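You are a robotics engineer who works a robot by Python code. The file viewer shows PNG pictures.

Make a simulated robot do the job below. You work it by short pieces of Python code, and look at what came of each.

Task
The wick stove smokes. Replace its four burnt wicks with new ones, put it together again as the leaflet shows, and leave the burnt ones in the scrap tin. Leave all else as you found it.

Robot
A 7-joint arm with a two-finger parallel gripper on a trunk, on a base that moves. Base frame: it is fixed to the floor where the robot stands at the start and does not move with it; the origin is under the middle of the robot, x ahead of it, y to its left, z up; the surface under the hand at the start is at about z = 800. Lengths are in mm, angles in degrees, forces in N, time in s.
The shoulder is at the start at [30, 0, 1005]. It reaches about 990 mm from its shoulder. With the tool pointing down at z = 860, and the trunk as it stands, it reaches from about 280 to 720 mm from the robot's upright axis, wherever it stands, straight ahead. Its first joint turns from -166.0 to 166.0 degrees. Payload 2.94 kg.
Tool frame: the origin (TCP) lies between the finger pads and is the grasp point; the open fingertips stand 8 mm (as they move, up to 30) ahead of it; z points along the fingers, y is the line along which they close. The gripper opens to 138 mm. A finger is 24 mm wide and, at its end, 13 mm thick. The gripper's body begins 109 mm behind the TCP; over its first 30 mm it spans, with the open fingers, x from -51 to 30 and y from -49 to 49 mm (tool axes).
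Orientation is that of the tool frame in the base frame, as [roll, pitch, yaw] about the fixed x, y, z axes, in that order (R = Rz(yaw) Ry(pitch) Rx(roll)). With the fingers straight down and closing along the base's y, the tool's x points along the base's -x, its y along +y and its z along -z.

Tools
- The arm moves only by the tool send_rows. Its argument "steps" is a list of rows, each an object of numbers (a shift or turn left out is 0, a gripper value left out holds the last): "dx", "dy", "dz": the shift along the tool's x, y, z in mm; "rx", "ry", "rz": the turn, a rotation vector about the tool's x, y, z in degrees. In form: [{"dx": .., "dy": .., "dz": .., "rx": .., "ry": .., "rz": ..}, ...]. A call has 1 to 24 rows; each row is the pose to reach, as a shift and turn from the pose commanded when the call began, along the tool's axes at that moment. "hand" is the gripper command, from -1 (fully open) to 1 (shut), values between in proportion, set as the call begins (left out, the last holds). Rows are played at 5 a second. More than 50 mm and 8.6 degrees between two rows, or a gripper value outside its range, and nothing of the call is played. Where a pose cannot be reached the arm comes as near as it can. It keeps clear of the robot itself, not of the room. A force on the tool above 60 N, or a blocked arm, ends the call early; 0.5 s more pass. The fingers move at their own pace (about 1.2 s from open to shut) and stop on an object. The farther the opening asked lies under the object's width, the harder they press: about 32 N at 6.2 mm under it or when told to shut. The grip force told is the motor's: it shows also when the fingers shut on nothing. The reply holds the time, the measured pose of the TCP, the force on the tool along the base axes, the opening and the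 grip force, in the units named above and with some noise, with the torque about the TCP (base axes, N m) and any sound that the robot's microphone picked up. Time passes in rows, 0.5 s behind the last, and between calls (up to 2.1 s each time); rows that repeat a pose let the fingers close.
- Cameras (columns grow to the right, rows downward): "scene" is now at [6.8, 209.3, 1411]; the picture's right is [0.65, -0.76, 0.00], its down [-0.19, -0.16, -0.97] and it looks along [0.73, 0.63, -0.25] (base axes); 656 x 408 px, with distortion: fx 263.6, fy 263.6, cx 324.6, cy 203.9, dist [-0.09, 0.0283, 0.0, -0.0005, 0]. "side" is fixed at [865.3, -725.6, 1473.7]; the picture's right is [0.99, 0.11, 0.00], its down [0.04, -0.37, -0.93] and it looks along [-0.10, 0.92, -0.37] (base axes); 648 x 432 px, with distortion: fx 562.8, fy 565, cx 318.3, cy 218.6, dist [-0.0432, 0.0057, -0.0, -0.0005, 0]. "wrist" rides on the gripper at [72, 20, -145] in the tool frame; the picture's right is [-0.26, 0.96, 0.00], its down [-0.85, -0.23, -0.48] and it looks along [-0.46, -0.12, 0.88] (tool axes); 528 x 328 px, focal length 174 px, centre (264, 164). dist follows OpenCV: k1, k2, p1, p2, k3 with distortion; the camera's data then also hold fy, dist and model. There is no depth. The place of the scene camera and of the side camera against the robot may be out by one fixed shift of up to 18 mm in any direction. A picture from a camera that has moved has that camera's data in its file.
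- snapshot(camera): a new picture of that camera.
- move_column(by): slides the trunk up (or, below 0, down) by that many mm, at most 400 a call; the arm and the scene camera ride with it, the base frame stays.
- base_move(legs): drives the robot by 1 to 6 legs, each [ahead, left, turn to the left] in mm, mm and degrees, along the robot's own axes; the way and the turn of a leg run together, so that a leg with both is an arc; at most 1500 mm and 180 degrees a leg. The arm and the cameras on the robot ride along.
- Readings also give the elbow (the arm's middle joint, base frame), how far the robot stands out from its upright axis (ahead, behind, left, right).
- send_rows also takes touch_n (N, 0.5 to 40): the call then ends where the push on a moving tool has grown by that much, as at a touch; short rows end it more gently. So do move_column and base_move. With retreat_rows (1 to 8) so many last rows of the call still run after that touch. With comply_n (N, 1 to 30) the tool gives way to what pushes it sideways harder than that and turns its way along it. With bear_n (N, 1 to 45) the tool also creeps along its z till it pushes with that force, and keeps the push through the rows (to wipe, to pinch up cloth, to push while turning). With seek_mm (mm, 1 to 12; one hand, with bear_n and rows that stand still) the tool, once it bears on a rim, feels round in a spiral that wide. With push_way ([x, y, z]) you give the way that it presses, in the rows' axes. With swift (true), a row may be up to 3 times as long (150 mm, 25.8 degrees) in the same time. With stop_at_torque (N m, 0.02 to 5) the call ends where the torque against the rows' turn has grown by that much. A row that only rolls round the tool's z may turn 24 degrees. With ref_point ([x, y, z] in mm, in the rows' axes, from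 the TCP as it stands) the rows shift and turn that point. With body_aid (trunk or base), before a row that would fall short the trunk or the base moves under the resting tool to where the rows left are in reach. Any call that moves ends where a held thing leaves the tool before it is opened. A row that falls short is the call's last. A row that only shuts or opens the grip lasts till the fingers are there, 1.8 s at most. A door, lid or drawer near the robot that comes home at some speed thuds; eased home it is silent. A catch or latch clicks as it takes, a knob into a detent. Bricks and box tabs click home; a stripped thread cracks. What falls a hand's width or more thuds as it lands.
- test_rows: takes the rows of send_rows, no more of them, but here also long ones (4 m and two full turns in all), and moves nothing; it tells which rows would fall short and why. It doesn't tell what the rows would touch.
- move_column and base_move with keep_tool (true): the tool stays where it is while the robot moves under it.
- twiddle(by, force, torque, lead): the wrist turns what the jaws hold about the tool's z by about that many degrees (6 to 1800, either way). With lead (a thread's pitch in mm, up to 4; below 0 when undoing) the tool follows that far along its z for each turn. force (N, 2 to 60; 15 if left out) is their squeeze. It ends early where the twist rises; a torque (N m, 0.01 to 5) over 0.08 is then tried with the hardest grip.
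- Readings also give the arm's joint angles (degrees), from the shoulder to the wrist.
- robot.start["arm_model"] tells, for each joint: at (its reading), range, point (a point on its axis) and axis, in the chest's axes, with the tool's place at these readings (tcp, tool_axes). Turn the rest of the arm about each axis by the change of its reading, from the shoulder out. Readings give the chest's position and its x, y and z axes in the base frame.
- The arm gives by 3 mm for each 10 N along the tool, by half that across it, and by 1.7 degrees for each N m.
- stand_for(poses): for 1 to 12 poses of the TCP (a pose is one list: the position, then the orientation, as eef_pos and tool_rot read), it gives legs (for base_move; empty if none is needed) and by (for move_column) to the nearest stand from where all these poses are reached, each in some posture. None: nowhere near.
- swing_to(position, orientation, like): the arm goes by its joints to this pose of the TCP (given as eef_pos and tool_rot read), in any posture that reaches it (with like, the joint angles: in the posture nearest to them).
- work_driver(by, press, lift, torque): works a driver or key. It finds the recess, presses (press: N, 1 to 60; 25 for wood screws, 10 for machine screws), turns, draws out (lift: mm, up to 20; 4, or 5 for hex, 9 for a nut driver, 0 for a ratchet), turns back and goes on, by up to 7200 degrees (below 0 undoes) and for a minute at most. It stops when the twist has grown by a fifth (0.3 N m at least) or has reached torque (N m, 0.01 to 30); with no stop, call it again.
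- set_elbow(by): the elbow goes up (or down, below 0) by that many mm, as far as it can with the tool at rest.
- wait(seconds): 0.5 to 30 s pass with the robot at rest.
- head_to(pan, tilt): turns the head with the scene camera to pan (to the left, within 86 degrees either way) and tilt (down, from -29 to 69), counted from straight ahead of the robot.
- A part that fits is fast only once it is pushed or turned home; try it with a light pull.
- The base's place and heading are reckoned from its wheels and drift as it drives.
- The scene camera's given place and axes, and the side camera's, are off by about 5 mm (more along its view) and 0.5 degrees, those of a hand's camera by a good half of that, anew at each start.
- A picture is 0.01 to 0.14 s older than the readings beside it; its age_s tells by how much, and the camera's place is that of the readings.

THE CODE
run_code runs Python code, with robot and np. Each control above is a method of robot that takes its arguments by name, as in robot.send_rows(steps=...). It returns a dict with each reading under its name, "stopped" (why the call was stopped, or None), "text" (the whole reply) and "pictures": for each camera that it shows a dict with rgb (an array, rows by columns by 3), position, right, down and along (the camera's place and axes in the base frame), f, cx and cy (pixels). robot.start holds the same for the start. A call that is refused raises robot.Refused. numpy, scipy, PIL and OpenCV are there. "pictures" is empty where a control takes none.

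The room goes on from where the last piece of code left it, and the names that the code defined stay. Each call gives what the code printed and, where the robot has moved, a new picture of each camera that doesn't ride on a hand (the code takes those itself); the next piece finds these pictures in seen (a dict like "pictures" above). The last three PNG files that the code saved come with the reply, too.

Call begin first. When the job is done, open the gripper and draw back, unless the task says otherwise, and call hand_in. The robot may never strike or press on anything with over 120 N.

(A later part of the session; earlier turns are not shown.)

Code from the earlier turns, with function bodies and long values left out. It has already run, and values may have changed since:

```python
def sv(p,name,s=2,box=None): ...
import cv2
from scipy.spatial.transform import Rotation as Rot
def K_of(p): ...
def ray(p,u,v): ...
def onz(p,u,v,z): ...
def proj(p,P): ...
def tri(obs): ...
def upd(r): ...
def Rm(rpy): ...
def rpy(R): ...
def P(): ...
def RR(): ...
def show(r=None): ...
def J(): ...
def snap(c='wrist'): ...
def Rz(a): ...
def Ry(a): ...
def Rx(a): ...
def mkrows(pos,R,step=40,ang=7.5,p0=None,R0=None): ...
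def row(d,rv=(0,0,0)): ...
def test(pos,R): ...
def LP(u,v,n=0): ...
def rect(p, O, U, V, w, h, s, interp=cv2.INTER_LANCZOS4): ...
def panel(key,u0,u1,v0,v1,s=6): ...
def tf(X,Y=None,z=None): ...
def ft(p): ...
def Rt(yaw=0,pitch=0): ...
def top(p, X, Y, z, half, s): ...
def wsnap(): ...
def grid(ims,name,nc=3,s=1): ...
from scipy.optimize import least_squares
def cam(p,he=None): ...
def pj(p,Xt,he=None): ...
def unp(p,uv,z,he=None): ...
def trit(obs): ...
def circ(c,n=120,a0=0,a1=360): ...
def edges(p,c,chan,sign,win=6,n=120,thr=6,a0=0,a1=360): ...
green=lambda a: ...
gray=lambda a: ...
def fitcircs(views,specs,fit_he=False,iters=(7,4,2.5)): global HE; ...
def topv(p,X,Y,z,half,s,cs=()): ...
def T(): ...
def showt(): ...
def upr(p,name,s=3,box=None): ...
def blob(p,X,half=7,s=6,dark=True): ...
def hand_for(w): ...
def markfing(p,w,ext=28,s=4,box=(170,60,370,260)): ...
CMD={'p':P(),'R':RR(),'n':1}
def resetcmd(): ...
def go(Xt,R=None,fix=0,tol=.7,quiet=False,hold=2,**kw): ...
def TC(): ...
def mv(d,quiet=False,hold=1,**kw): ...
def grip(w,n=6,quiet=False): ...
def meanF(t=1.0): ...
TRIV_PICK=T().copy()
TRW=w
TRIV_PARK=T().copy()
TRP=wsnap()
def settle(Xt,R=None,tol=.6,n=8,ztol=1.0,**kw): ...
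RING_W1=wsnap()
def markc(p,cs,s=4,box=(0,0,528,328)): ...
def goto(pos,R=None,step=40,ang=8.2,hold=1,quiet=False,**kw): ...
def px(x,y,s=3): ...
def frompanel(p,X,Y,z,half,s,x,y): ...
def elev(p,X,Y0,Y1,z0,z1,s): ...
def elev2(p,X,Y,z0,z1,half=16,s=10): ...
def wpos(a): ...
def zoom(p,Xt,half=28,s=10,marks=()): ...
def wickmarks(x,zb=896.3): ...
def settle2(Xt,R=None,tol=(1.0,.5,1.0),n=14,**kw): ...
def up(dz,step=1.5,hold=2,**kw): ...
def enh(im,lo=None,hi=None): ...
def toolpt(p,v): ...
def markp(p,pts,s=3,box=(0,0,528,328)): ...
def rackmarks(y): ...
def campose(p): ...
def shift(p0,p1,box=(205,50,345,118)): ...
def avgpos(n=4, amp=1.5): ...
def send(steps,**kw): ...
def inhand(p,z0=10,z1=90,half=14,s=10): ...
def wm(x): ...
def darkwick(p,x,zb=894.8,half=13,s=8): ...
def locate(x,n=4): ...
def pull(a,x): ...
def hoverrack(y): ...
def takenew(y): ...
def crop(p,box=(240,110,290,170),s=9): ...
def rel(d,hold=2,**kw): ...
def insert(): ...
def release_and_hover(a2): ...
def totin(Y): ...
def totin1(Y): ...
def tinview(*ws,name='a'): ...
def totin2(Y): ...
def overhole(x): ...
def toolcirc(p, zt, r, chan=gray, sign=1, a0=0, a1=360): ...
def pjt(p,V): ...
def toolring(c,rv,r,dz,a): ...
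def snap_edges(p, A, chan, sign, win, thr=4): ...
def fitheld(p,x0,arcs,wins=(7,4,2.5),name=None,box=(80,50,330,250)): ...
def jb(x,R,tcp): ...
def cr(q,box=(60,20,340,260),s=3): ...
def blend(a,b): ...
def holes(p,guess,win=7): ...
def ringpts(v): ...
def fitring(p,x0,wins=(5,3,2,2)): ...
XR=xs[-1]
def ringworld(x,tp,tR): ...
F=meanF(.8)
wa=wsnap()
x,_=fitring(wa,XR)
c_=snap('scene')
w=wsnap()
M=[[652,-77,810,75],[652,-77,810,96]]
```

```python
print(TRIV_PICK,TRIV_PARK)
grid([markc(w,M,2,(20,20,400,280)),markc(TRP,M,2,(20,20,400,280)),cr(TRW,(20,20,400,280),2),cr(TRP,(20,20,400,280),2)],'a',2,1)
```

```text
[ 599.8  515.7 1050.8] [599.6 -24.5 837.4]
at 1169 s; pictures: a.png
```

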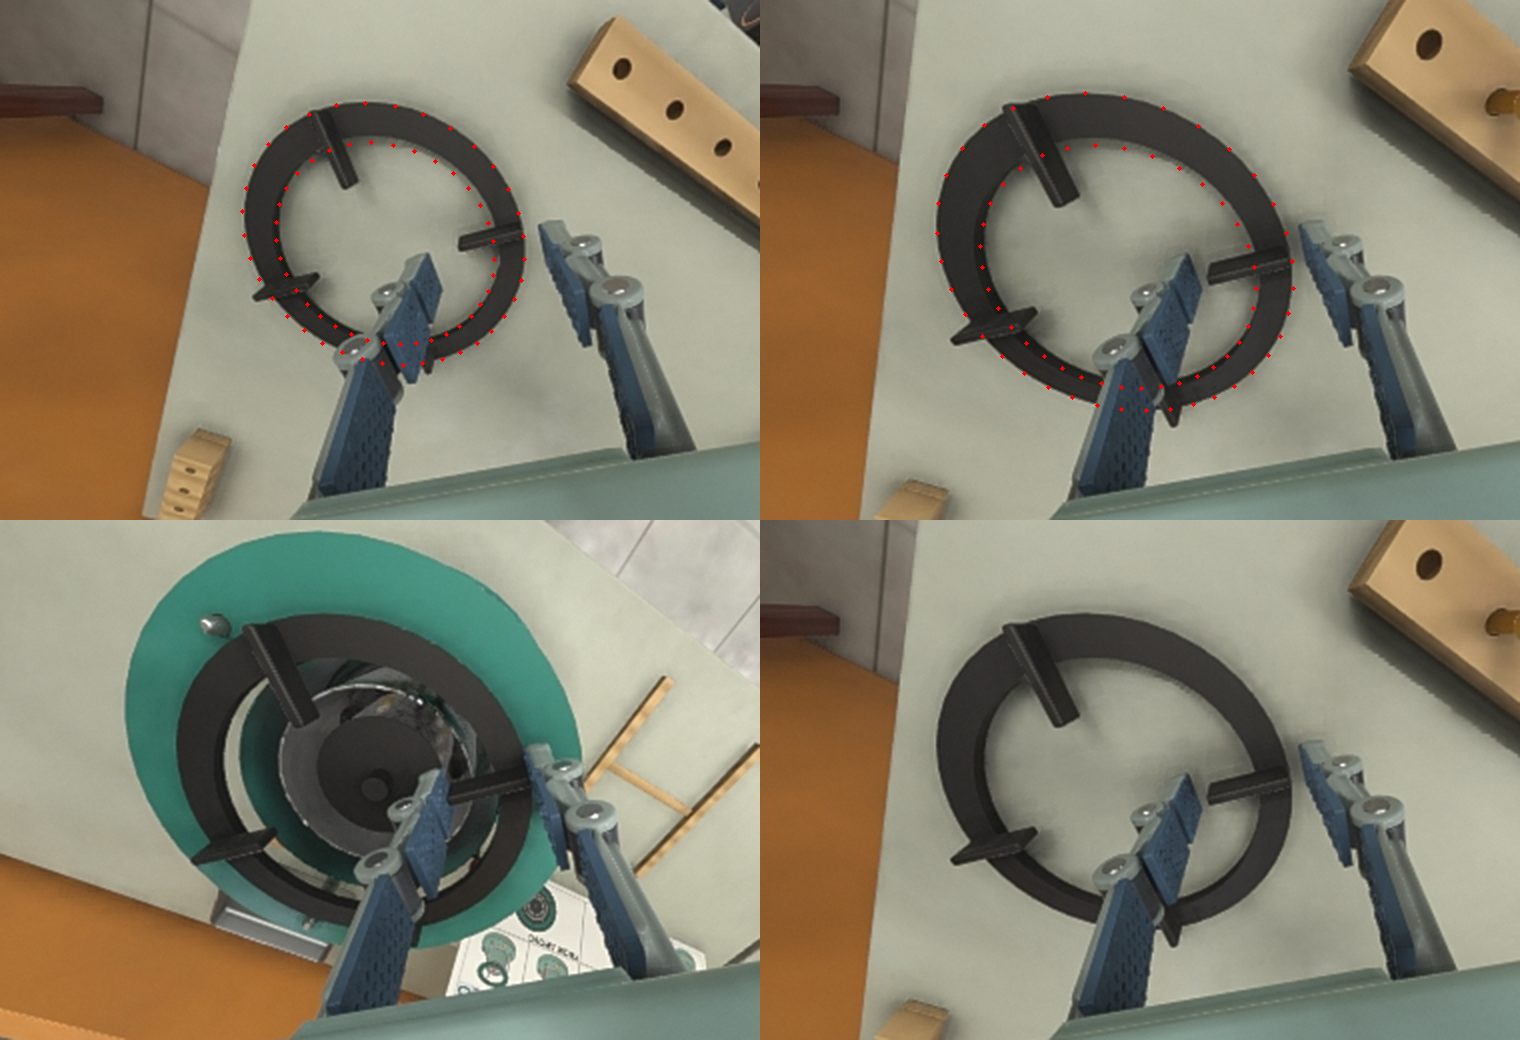

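```python
r=go((599.8,-24.7,862),Rt(45),step=8,hold=1,quiet=True)
r=go((599.8,-24.7,838),Rt(45),step=3,hold=2,touch_n=3)
p_,pics=avgpos(3); print(p_)
w=pics[-1]
TARC=[(96,0,np.r_[np.arange(-80,-8,3.)]),(96,0,np.arange(8,72,3.)),(96,0,np.arange(-160,-98,3.)),(77,0,np.arange(-30,-8,2.)),(77,0,np.arange(8,70,3.)),(96,0,np.arange(102,150,3.))]
def fittriv(p,x0,wins=(6,4,2.5,2)):
    x=np.array(x0,float)
    for win in wins:
        D=[snap_edges(p,pjt(p,toolring(x[:3],x[3:],r,dz,a)),lambda im:im[...,1],0,win) for r,dz,a in TARC]
        def res(v): return np.concatenate([((pjt(p,toolring(v[:3],v[3:],r,dz,a))-E)*N).sum(1)[ok] for (r,dz,a),(E,N,ok) in zip(TARC,D)]+[(v-x0)*.02])
        s=least_squares(res,x,loss='cauchy',f_scale=.5); x=s.x
    print('fit',np.round(x,2).tolist(),'res',np.median(np.abs(s.fun)).round(2),len(s.fun))
    box=(80,40,340,260); sc=3; im=cr(p,box,sc)
    for r,dz,a in TARC:
        for u,v in pjt(p,toolring(x[:3],x[3:],r,dz,a)): cv2.circle(im,(int((u+.5-box[0])*sc),int((v+.5-box[1])*sc)),1,(255,0,0),-1)
    return x,im
ims=[]
for q in (TRW,TRP,w):
    x,im=fittriv(q,[0,-74,29,0,0]); ims.append(im)
ims.append(cr(blend(w,TRP),(80,40,340,260)))
grid(ims,'a',2,1)
```

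```text
t 1172.3 T [599.5 -24.8 839. ] e [-0.2  0.  45. ] F [ 1.4 -1.  -0.1] Tq [0.01, 0.02, 0.03] w 57.9 gf 0.1 stop None ['mean force: [0.21, 0.04, -0.12]']
[599.4 -23.8 837.4]
fit [0.35, -73.26, 29.97, 0.47, 0.09] res 0.15 106
fit [0.57, -73.25, 30.26, 0.47, 0.04] res 0.16 107
fit [1.55, -73.65, 30.51, 0.22, 0.08] res 0.12 103
at 1175 s; pictures: scene, side, a.png
```

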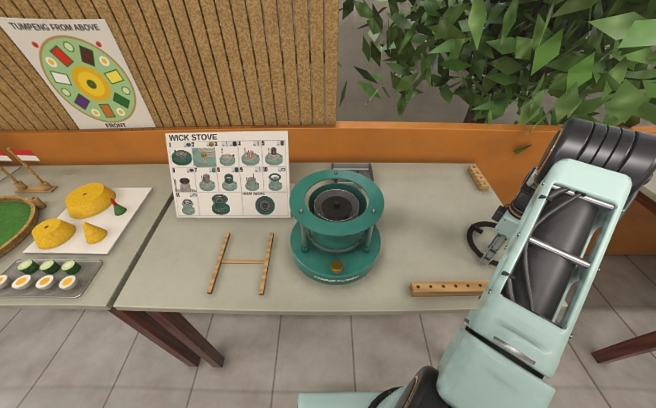

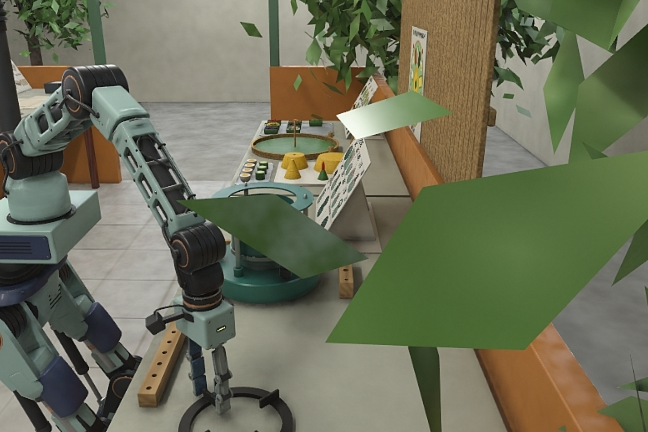

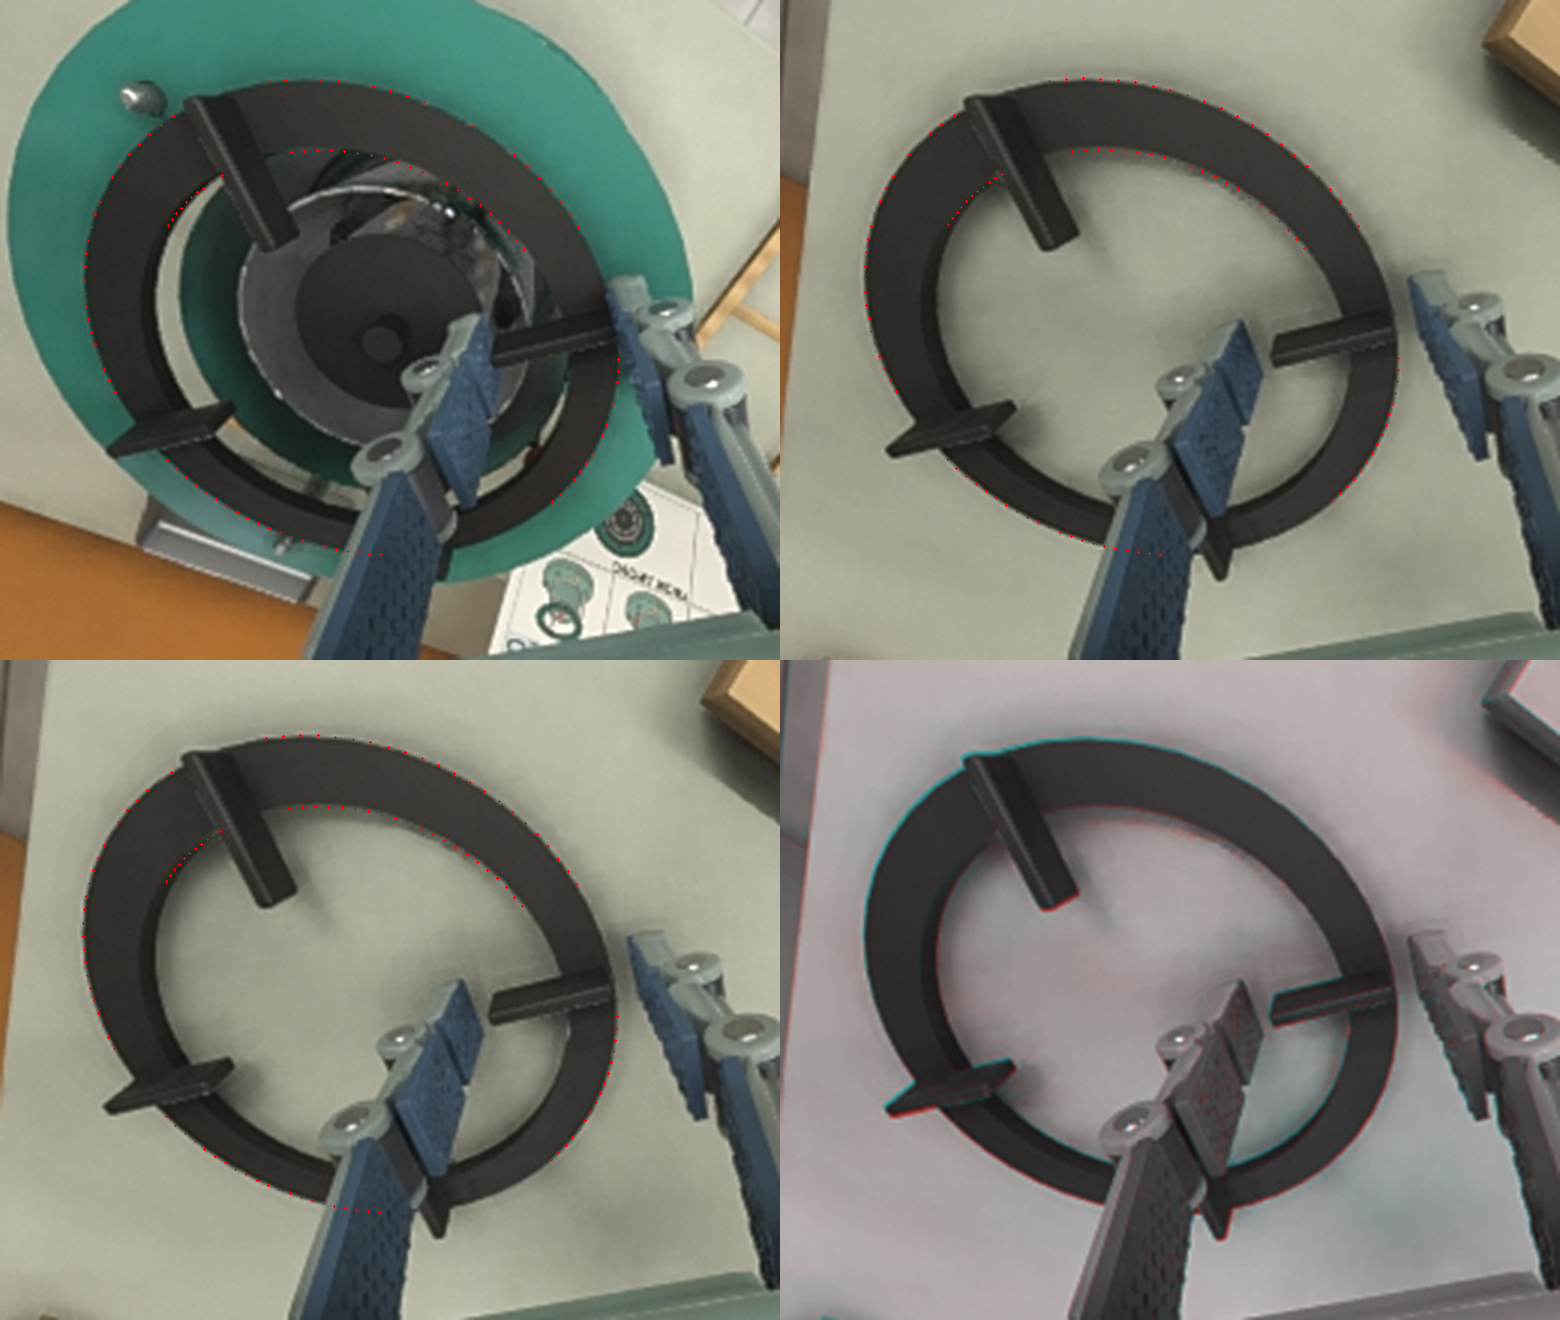

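```python
send([row((1.0,-0.3,0.3))]*2)
grip(48,n=3,quiet=True); grip(0,n=7)
wg=wsnap()
up(10,step=1.5,hold=2); up(30,step=6,hold=3)
w=wsnap()
ims=[]
for q in (wg,w):
    x,im=fittriv(q,[0.4,-73.3,30,0.4,0]); ims.append(im)
XT=x
grid(ims,'a',2,1)
```

```text
t 1178.8 T [600.2 -24.9 838.1] e [-0.1  0.  45. ] F [-0.3 -0.1 -0.4] Tq [-0.16, -0.04, 0.02] w 42.8 gf 30.8 stop None ['mean force: [-0.42, 0.12, 0.36]']
t 1180.7 T [599.3 -26.  847.1] e [ 0.3 -0.1 45.1] F [ 0.5 -0.5 -2.9] Tq [0.18, 0.14, 0.0] w 42.8 gf 31.2 stop None ['mean force: [0.0, -0.11, -3.29]']
t 1182.4 T [599.5 -25.2 877.1] e [ 0.2 -0.1 45.1] F [-0.5  0.5 -2.5] Tq [0.15, 0.12, 0.01] w 42.8 gf 31.7 stop None ['mean force: [0.19, 0.03, -2.86]']
fit [0.68, -73.32, 30.61, 0.28, 0.06] res 0.11 104
fit [0.57, -73.29, 30.75, 0.39, 0.17] res 0.19 112
at 1182 s; pictures: scene, side, a.png
```

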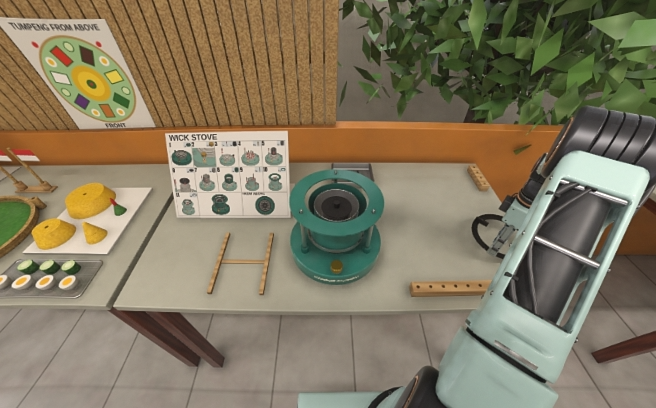

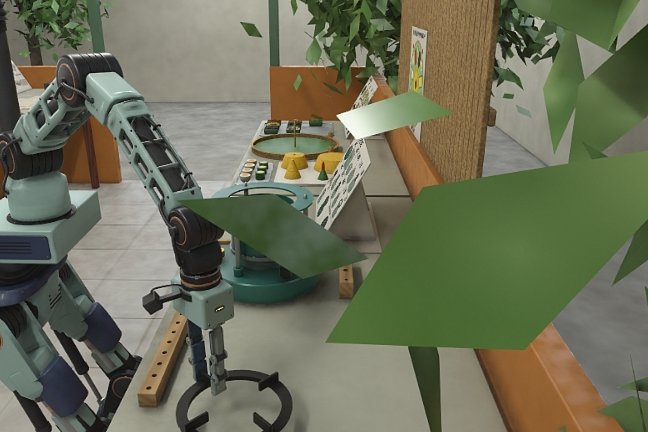

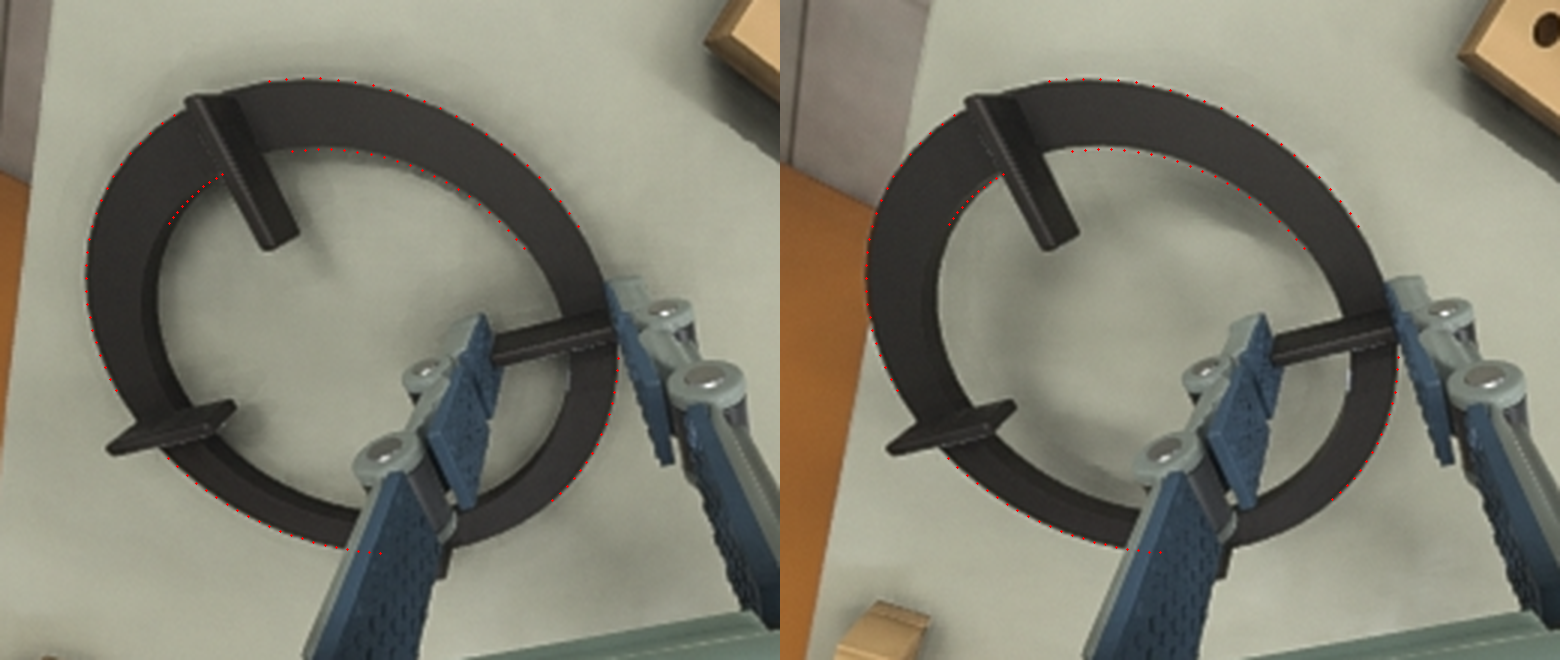

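```python
go((599.7,-24.6,1105),Rt(45),step=15,quiet=True,hold=1)
go((599.5,515.7,1105),Rt(45),step=25,hold=3)
w=wsnap(); x,im=fittriv(w,XT)
r=go((599.5,515.7,1074),Rt(45),step=4,hold=2,touch_n=3)
p_,pics=avgpos(4); print(p_, Rot.from_matrix(Rt(45).T@CMD['R']).as_rotvec(degrees=True).round(2))
RARC=[(128,0,np.arange(-150,80,3.))]
def topring(p,z=1016):
    c=np.array([652,465.6,z,128.])
    for win in (6,3,2):
        a=np.radians(np.arange(120,340,3.)); 
        A=pj(p,np.stack([c[0]+c[3]*np.cos(a),c[1]+c[3]*np.sin(a),0*a+z],1)); E,N,ok=snap_edges(p,A,green,0,win)
        X=unp(p,E[ok],z); s=least_squares(lambda v:np.hypot(X[:,0]-v[0],X[:,1]-v[1])-v[2],c[[0,1,3]],loss='cauchy',f_scale=.5); c[[0,1,3]]=s.x
    return c
for q in [TRW]+pics:
    x,im=fittriv(q,XT); tp,tR=campose(q); c=ft(tp+tR@x[:3]); rc=topring(q)
    print('  triv',c.round(1),'ring',rc.round(1),'diff',(c[:2]-rc[:2]).round(1))
grid([cr(pics[-1],(60,10,360,260)),cr(TRW,(60,10,360,260))],'a',2,1)
```

```text
t 1191.8 T [ 600.1  515.7 1105.9] e [-0.1  0.  45.1] F [-0.7 -0.1 -3.2] Tq [0.17, 0.14, 0.0] w 42.8 gf 31.1 stop None ['mean force: [0.01, 0.45, -3.05]']
fit [0.55, -73.43, 30.81, 0.3, 0.06] res 0.11 109
t 1194.0 T [ 600.2  513.6 1072.9] e [-0.1  0.  45.1] F [ 0.7 -0.2 -3.1] Tq [0.18, 0.15, 0.01] w 42.8 gf 31.3 stop None ['mean force: [-0.21, 0.23, -2.86]']
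[ 600.3  513.3 1073. ] [ 0.1 -0.  -0.1]
fit [0.35, -73.26, 29.97, 0.47, 0.09] res 0.15 106
  triv [ 649.4  463.6 1026.1] ring [ 650.7  463.5 1016.   127.2] diff [-1.3  0. ]
fit [0.55, -73.43, 30.52, 0.22, 0.04] res 0.13 103
  triv [ 651.4  461.6 1042.6] ring [ 652.5  464.8 1016.   127.5] diff [-1.1 -3.2]
fit [0.58, -73.37, 30.59, 0.31, 0.05] res 0.15 107
  triv [ 652.9  460.5 1042.7] ring [ 652.7  464.3 1016.   127.7] diff [ 0.2 -3.8]
fit [0.57, -73.36, 30.58, 0.31, 0.06] res 0.14 103
  triv [ 652.4  461.7 1042.1] ring [ 652.6  465.3 1016.   127.2] diff [-0.1 -3.5]
fit [0.55, -73.3, 30.6, 0.36, 0.1] res 0.14 104
  triv [ 652.3  459.7 1042.1] ring [ 652.3  464.  1016.   127.1] diff [ 0.  -4.3]
at 1198 s; pictures: scene, side, a.png
```

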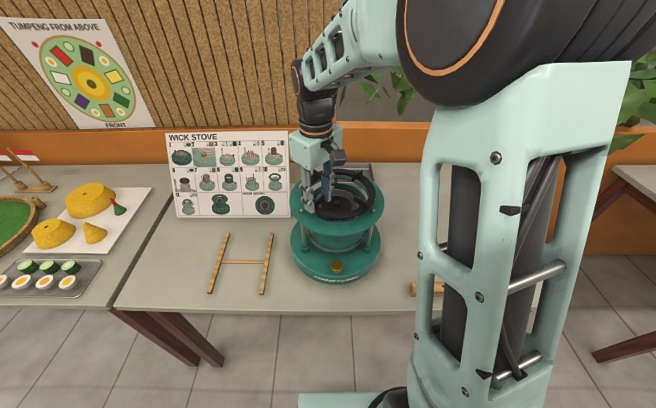

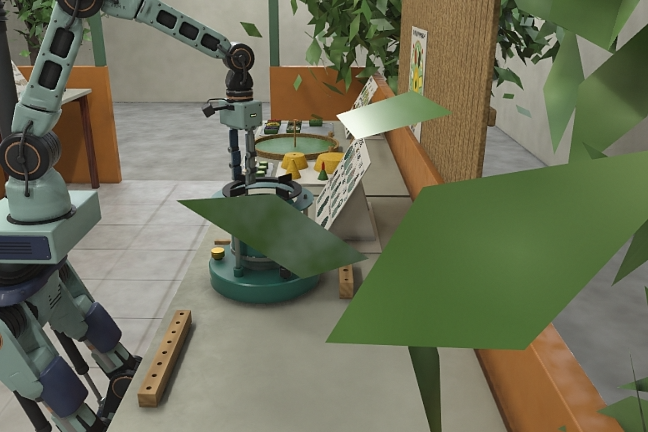

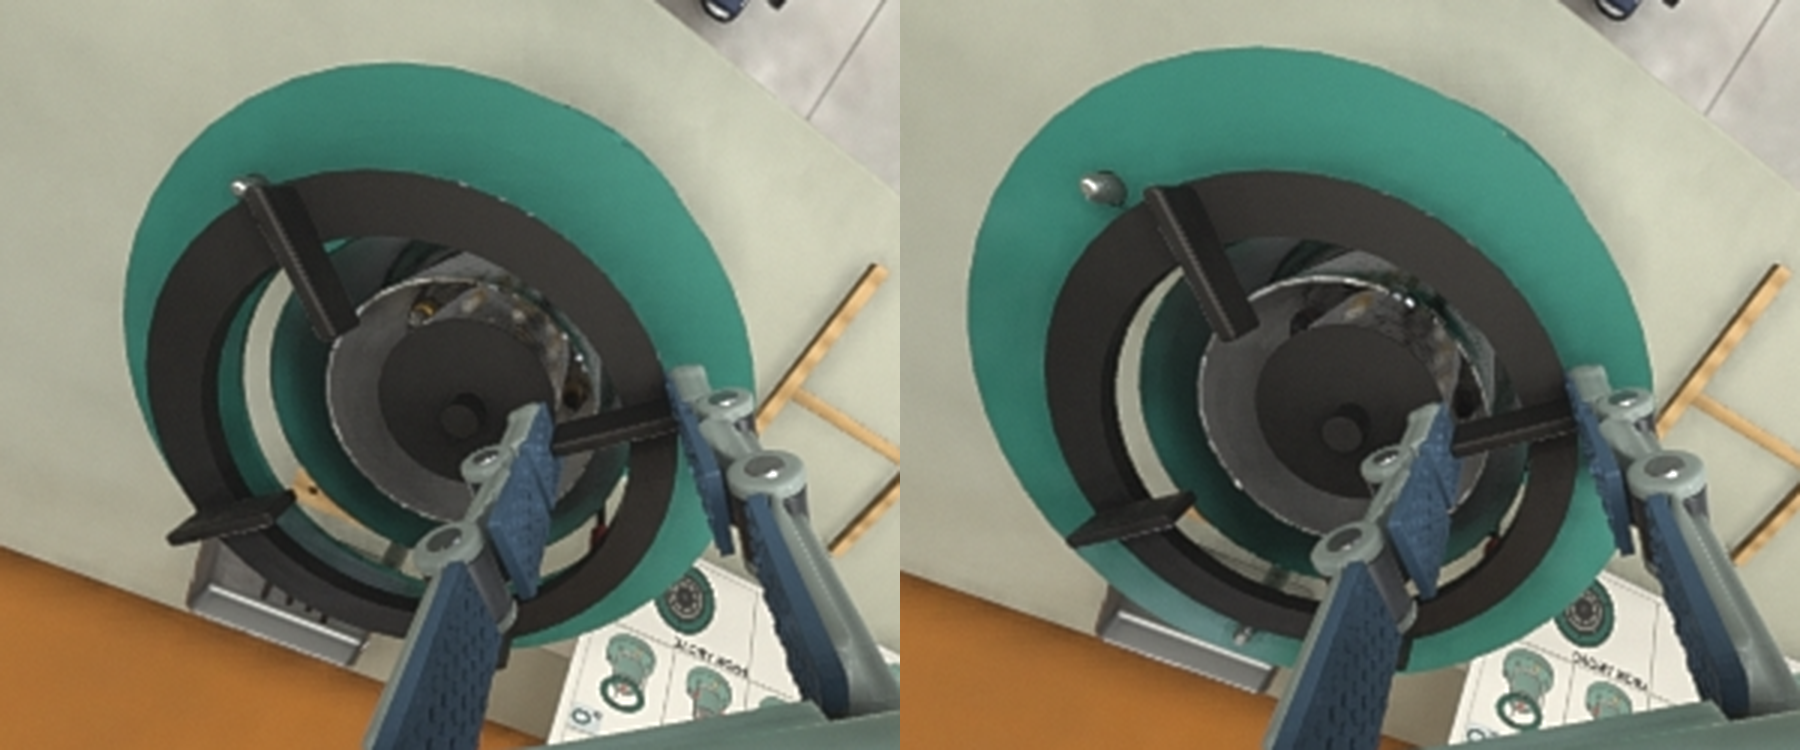

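```python
rel((-0.6,3.0,0))
r=up(-13,step=1.5,hold=2,touch_n=3)
pics=[wsnap()]; meanF(.5); pics.append(wsnap())
for q in [TRW]+pics:
    x,im=fittriv(q,XT); tp,tR=campose(q); c=ft(tp+tR@x[:3]); rc=topring(q)
    print('  triv',c.round(1),'ring',rc.round(1),'diff',(c[:2]-rc[:2]).round(1))
grid([cr(pics[-1],(60,10,360,260)),cr(blend(pics[-1],TRW),(60,10,360,260))],'a',2,1)
```

```text
t 1201.0 T [ 600.5  518.2 1060.1] e [-0.1  0.  45.1] F [ 0.8  0.4 -2.3] Tq [0.19, 0.15, -0.03] w 42.8 gf 31.5 stop None ['mean force: [0.24, 0.15, -2.92]']
fit [0.35, -73.26, 29.97, 0.47, 0.09] res 0.15 106
  triv [ 649.4  463.6 1026.1] ring [ 650.7  463.5 1016.   127.2] diff [-1.3  0. ]
fit [0.57, -73.25, 30.58, 0.29, 0.12] res 0.13 106
  triv [ 651.2  464.4 1029.7] ring [ 652.7  464.  1016.   127.6] diff [-1.5  0.4]
fit [0.55, -73.25, 30.55, 0.27, 0.15] res 0.13 105
  triv [ 651.2  464.3 1029.7] ring [ 652.7  463.9 1016.   127.5] diff [-1.5  0.4]
at 1202 s; pictures: scene, side, a.png
```

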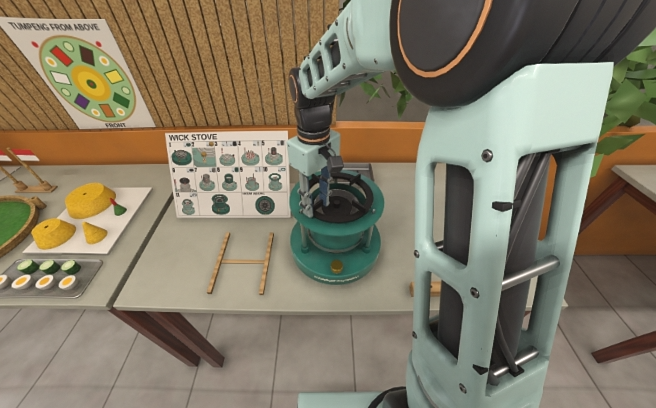

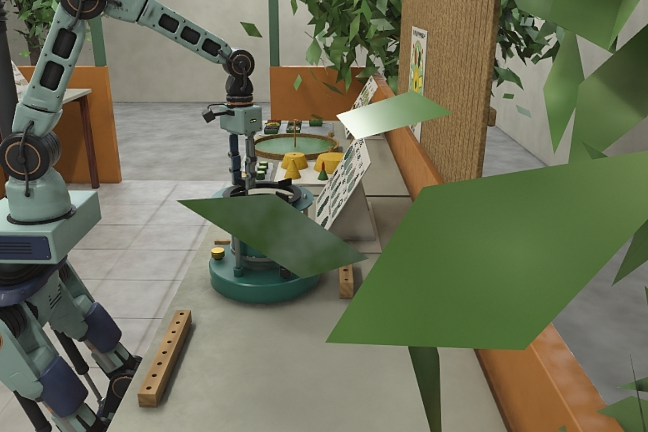

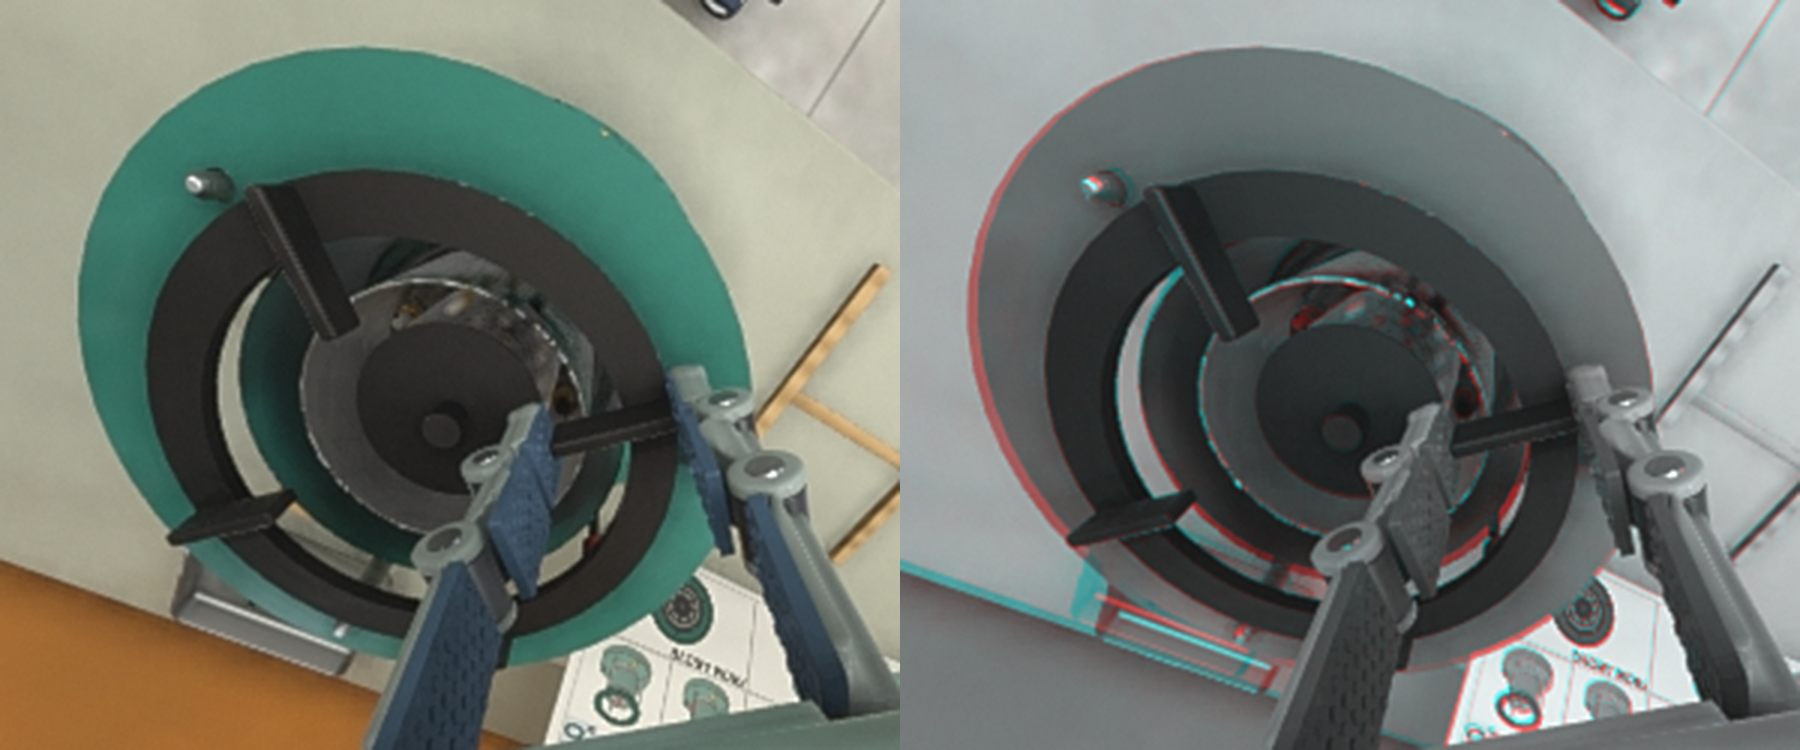

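```python
rel((0.5,-0.3,0),hold=1)
r=up(-11,step=0.8,hold=2,comply_n=1,touch_n=4)
print(meanF(.8)); w=wsnap()
x,im=fittriv(w,XT); tp,tR=campose(w); c=ft(tp+tR@x[:3]); rc=topring(w)
print('  triv',c.round(1),'ring',rc.round(1),'diff',(c[:2]-rc[:2]).round(1))
sv(cr(w,(60,10,360,260)),'a',1)
```

```text
t 1205.2 T [ 600.   516.9 1052.7] e [-0.2  0.  45.1] F [ 0.2 -0.6 -2.4] Tq [0.15, 0.05, 0.01] w 42.8 gf 31.4 stop stopped in row 13: the force on the tool changed by as much as was asked; the commanded pose now lies on the row's line, as far along as the tool got ["stopped in row 13: the force on the tool changed by as much as was asked; the commanded pose now lies on the row's line, as far along as the tool got"]
[ 0.2 -0.1 -2.2]
fit [0.55, -73.23, 30.54, 0.27, 0.19] res 0.12 107
  triv [ 652.1  465.1 1021.5] ring [ 652.4  464.9 1016.   127.1] diff [-0.3  0.2]
at 1206 s; pictures: scene, side, a.png
```

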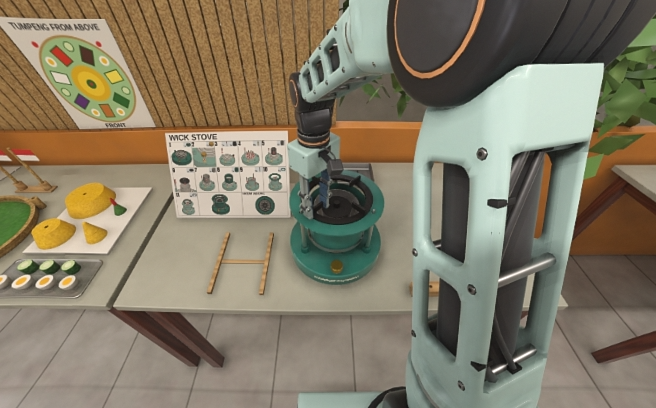

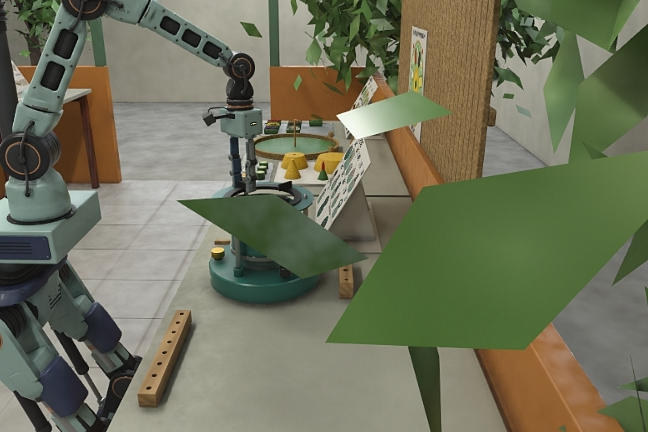

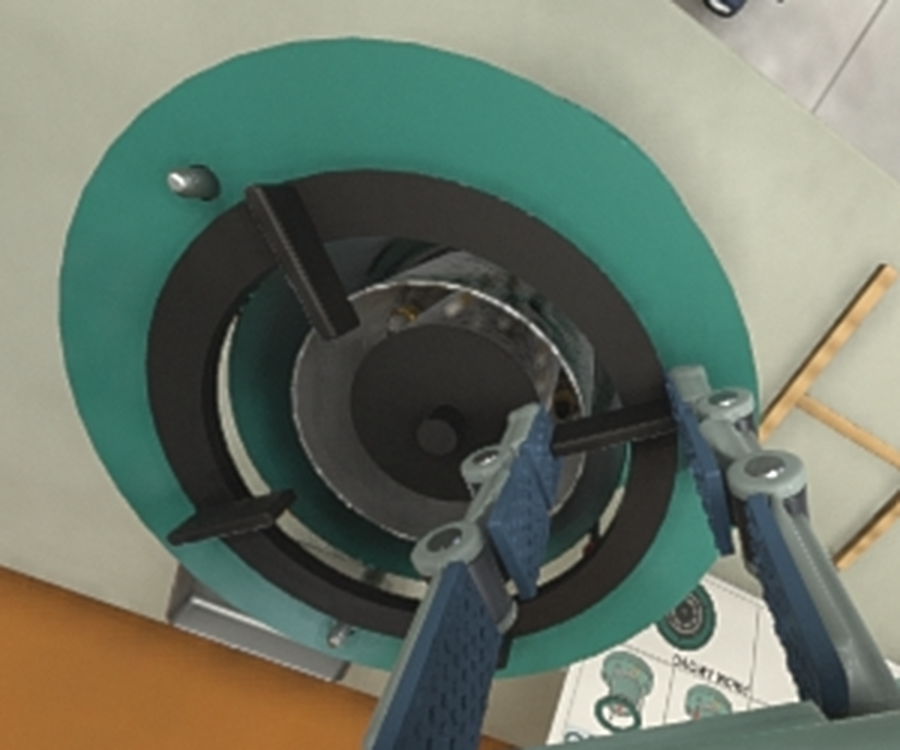

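```python
rel((0,0,-0.6)); F=meanF(.8); print(F)
if F[2]<-1.0: rel((0,0,-0.5)); print(meanF(.8))
showt()
grip(58,n=6)
wa=wsnap()
x,im=fittriv(wa,XT); tp,tR=campose(wa); c=ft(tp+tR@x[:3]); rc=topring(wa)
print('  triv',c.round(1),'ring',rc.round(1),'diff',(c[:2]-rc[:2]).round(1))
r=up(22,step=2,hold=1,touch_n=3)
r=up(50,step=8,hold=2)
w=wsnap()
grid([cr(wa,(60,10,360,260)),cr(w,(60,10,360,260))],'a',2,1)
```

```text
[-0.  -0.5 -0.4]
t 1207.4 T [ 601.1  518.3 1052.2] e [-0.3  0.  45.2] F [-0.2 -1.4  0.9] Tq [0.01, 0.04, -0.08] w 42.8 gf 31.4 stop None ['mean force: [0.03, -0.49, -0.44]']
t 1209.2 T [ 600.4  518.9 1051.4] e [-0.3  0.  45.2] F [ 0.2 -1.1  0.5] Tq [-0.01, -0.01, -0.02] w 58.3 gf 0.0 stop None ['mean force: [0.12, -0.13, 0.0]']
fit [0.56, -73.22, 29.68, 0.33, 0.19] res 0.14 103
  triv [ 650.9  465.7 1020.1] ring [ 650.3  464.7 1016.   126.2] diff [0.6 1.1]
t 1211.8 T [ 600.1  516.9 1072.3] e [-0.3 -0.1 45.2] F [0.  0.3 0.1] Tq [0.0, 0.01, 0.03] w 58.3 gf 0.1 stop None []
t 1213.7 T [ 599.7  518.1 1124.4] e [-0.3  0.  45.2] F [ 1.6 -1.3 -0.1] Tq [0.02, 0.02, -0.01] w 58.3 gf 0.1 stop None ['mean force: [-0.51, -0.12, 0.32]']
at 1214 s; pictures: scene, side, a.png
```

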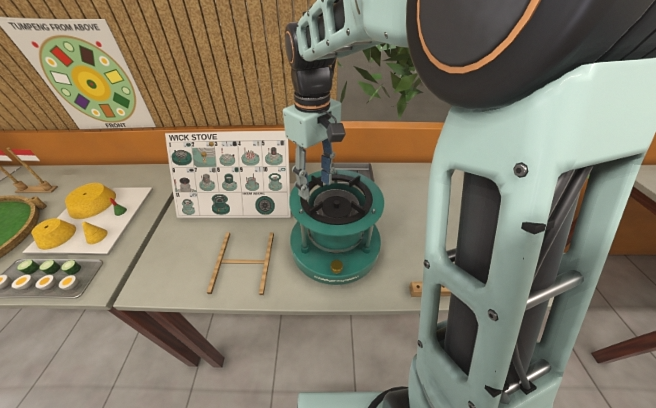

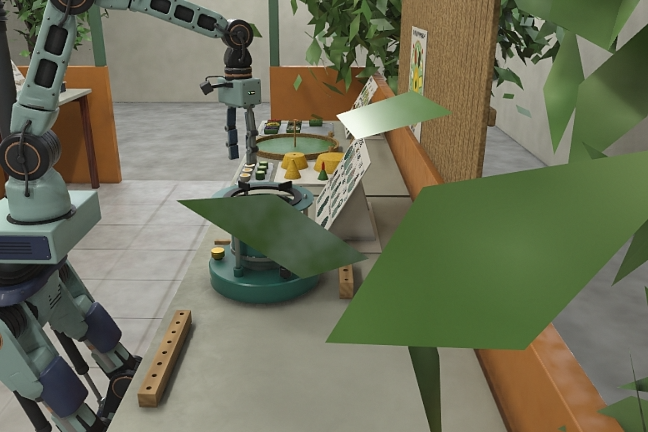

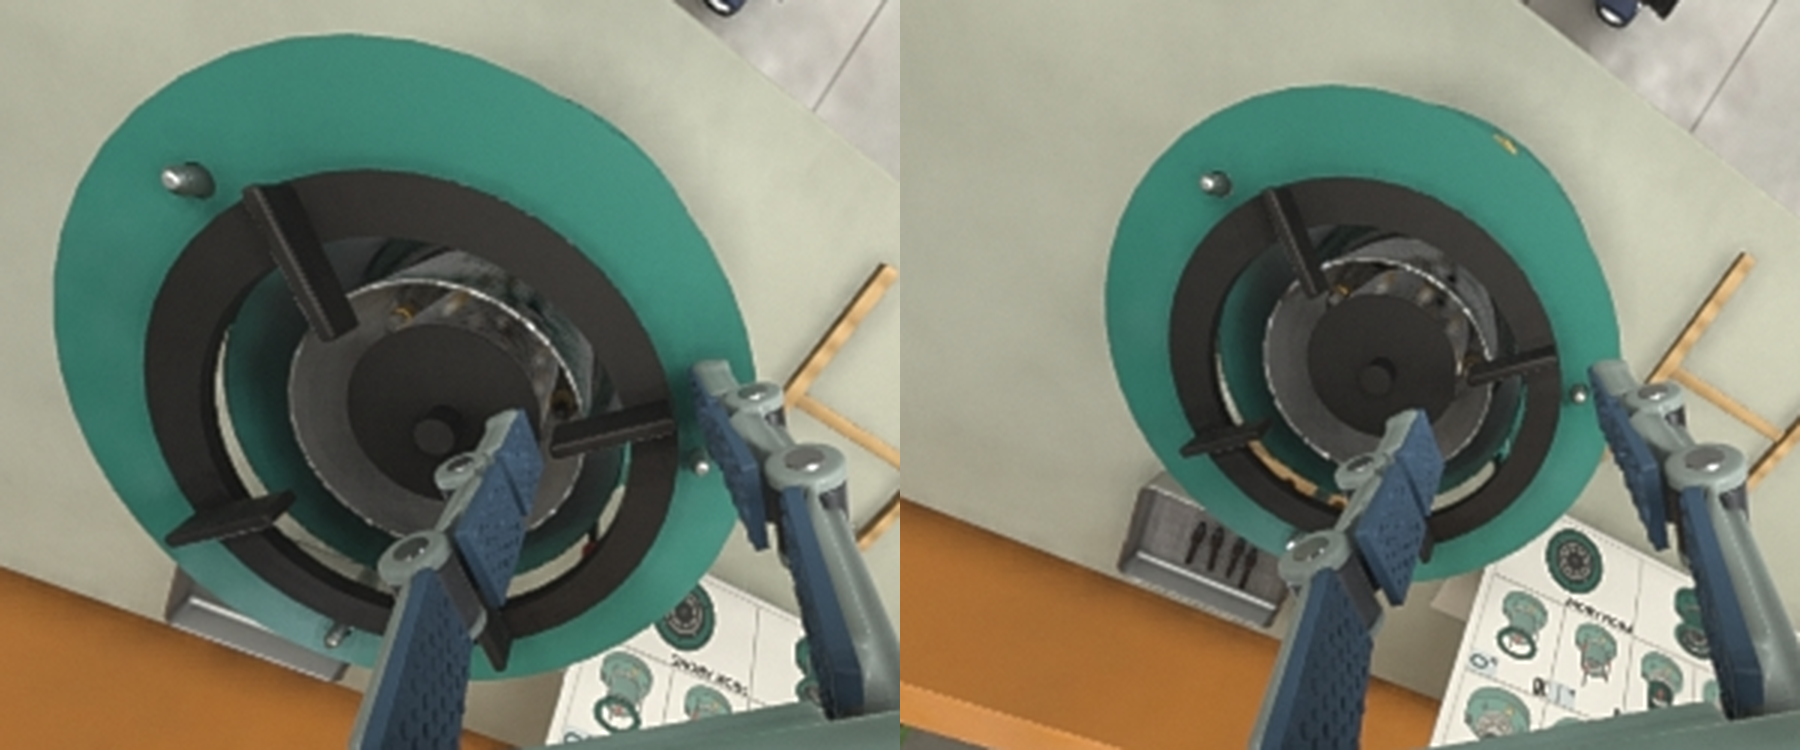

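```python
go((722,445,1135),Rt(0),step=25,quiet=True,hold=3,hand=-1.0)
wt=wsnap()
go((700,640,1135),Rt(20,10),step=25,quiet=True,hold=3)
wl=wsnap()
go((600,400,1160),Rt(0),step=30,quiet=True,hold=0)
go((540,130,1130),Rt(0),step=30,hold=3)
s1=snap('side'); c1=snap('scene'); s0=robot.start['pictures']['side']
grid([cr(s0,(120,100,440,432),3),cr(s1,(120,100,440,432),3)],'a',2,1)
sv(c1,'b',4,(130,110,570,330))
grid([cr(wt,(110,20,420,260),3),cr(wl,(180,20,490,260),3)],'c',2,1)
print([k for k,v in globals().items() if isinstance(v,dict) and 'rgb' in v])
```

```text
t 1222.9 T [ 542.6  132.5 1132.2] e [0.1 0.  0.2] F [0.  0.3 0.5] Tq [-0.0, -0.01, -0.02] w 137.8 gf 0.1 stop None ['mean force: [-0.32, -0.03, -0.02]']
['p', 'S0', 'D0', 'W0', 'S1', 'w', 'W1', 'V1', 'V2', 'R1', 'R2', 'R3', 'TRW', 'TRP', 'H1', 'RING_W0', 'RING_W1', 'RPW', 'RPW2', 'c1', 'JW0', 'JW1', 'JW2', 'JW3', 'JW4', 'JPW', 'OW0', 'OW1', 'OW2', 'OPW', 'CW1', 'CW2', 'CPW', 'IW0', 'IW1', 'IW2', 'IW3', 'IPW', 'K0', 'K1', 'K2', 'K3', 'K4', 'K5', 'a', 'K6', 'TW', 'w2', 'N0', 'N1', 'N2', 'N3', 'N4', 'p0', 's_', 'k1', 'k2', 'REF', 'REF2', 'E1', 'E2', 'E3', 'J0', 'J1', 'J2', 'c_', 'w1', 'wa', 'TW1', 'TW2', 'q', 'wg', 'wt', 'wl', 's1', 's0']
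at 1223 s; pictures: scene, side, a.png, b.png, c.png
```

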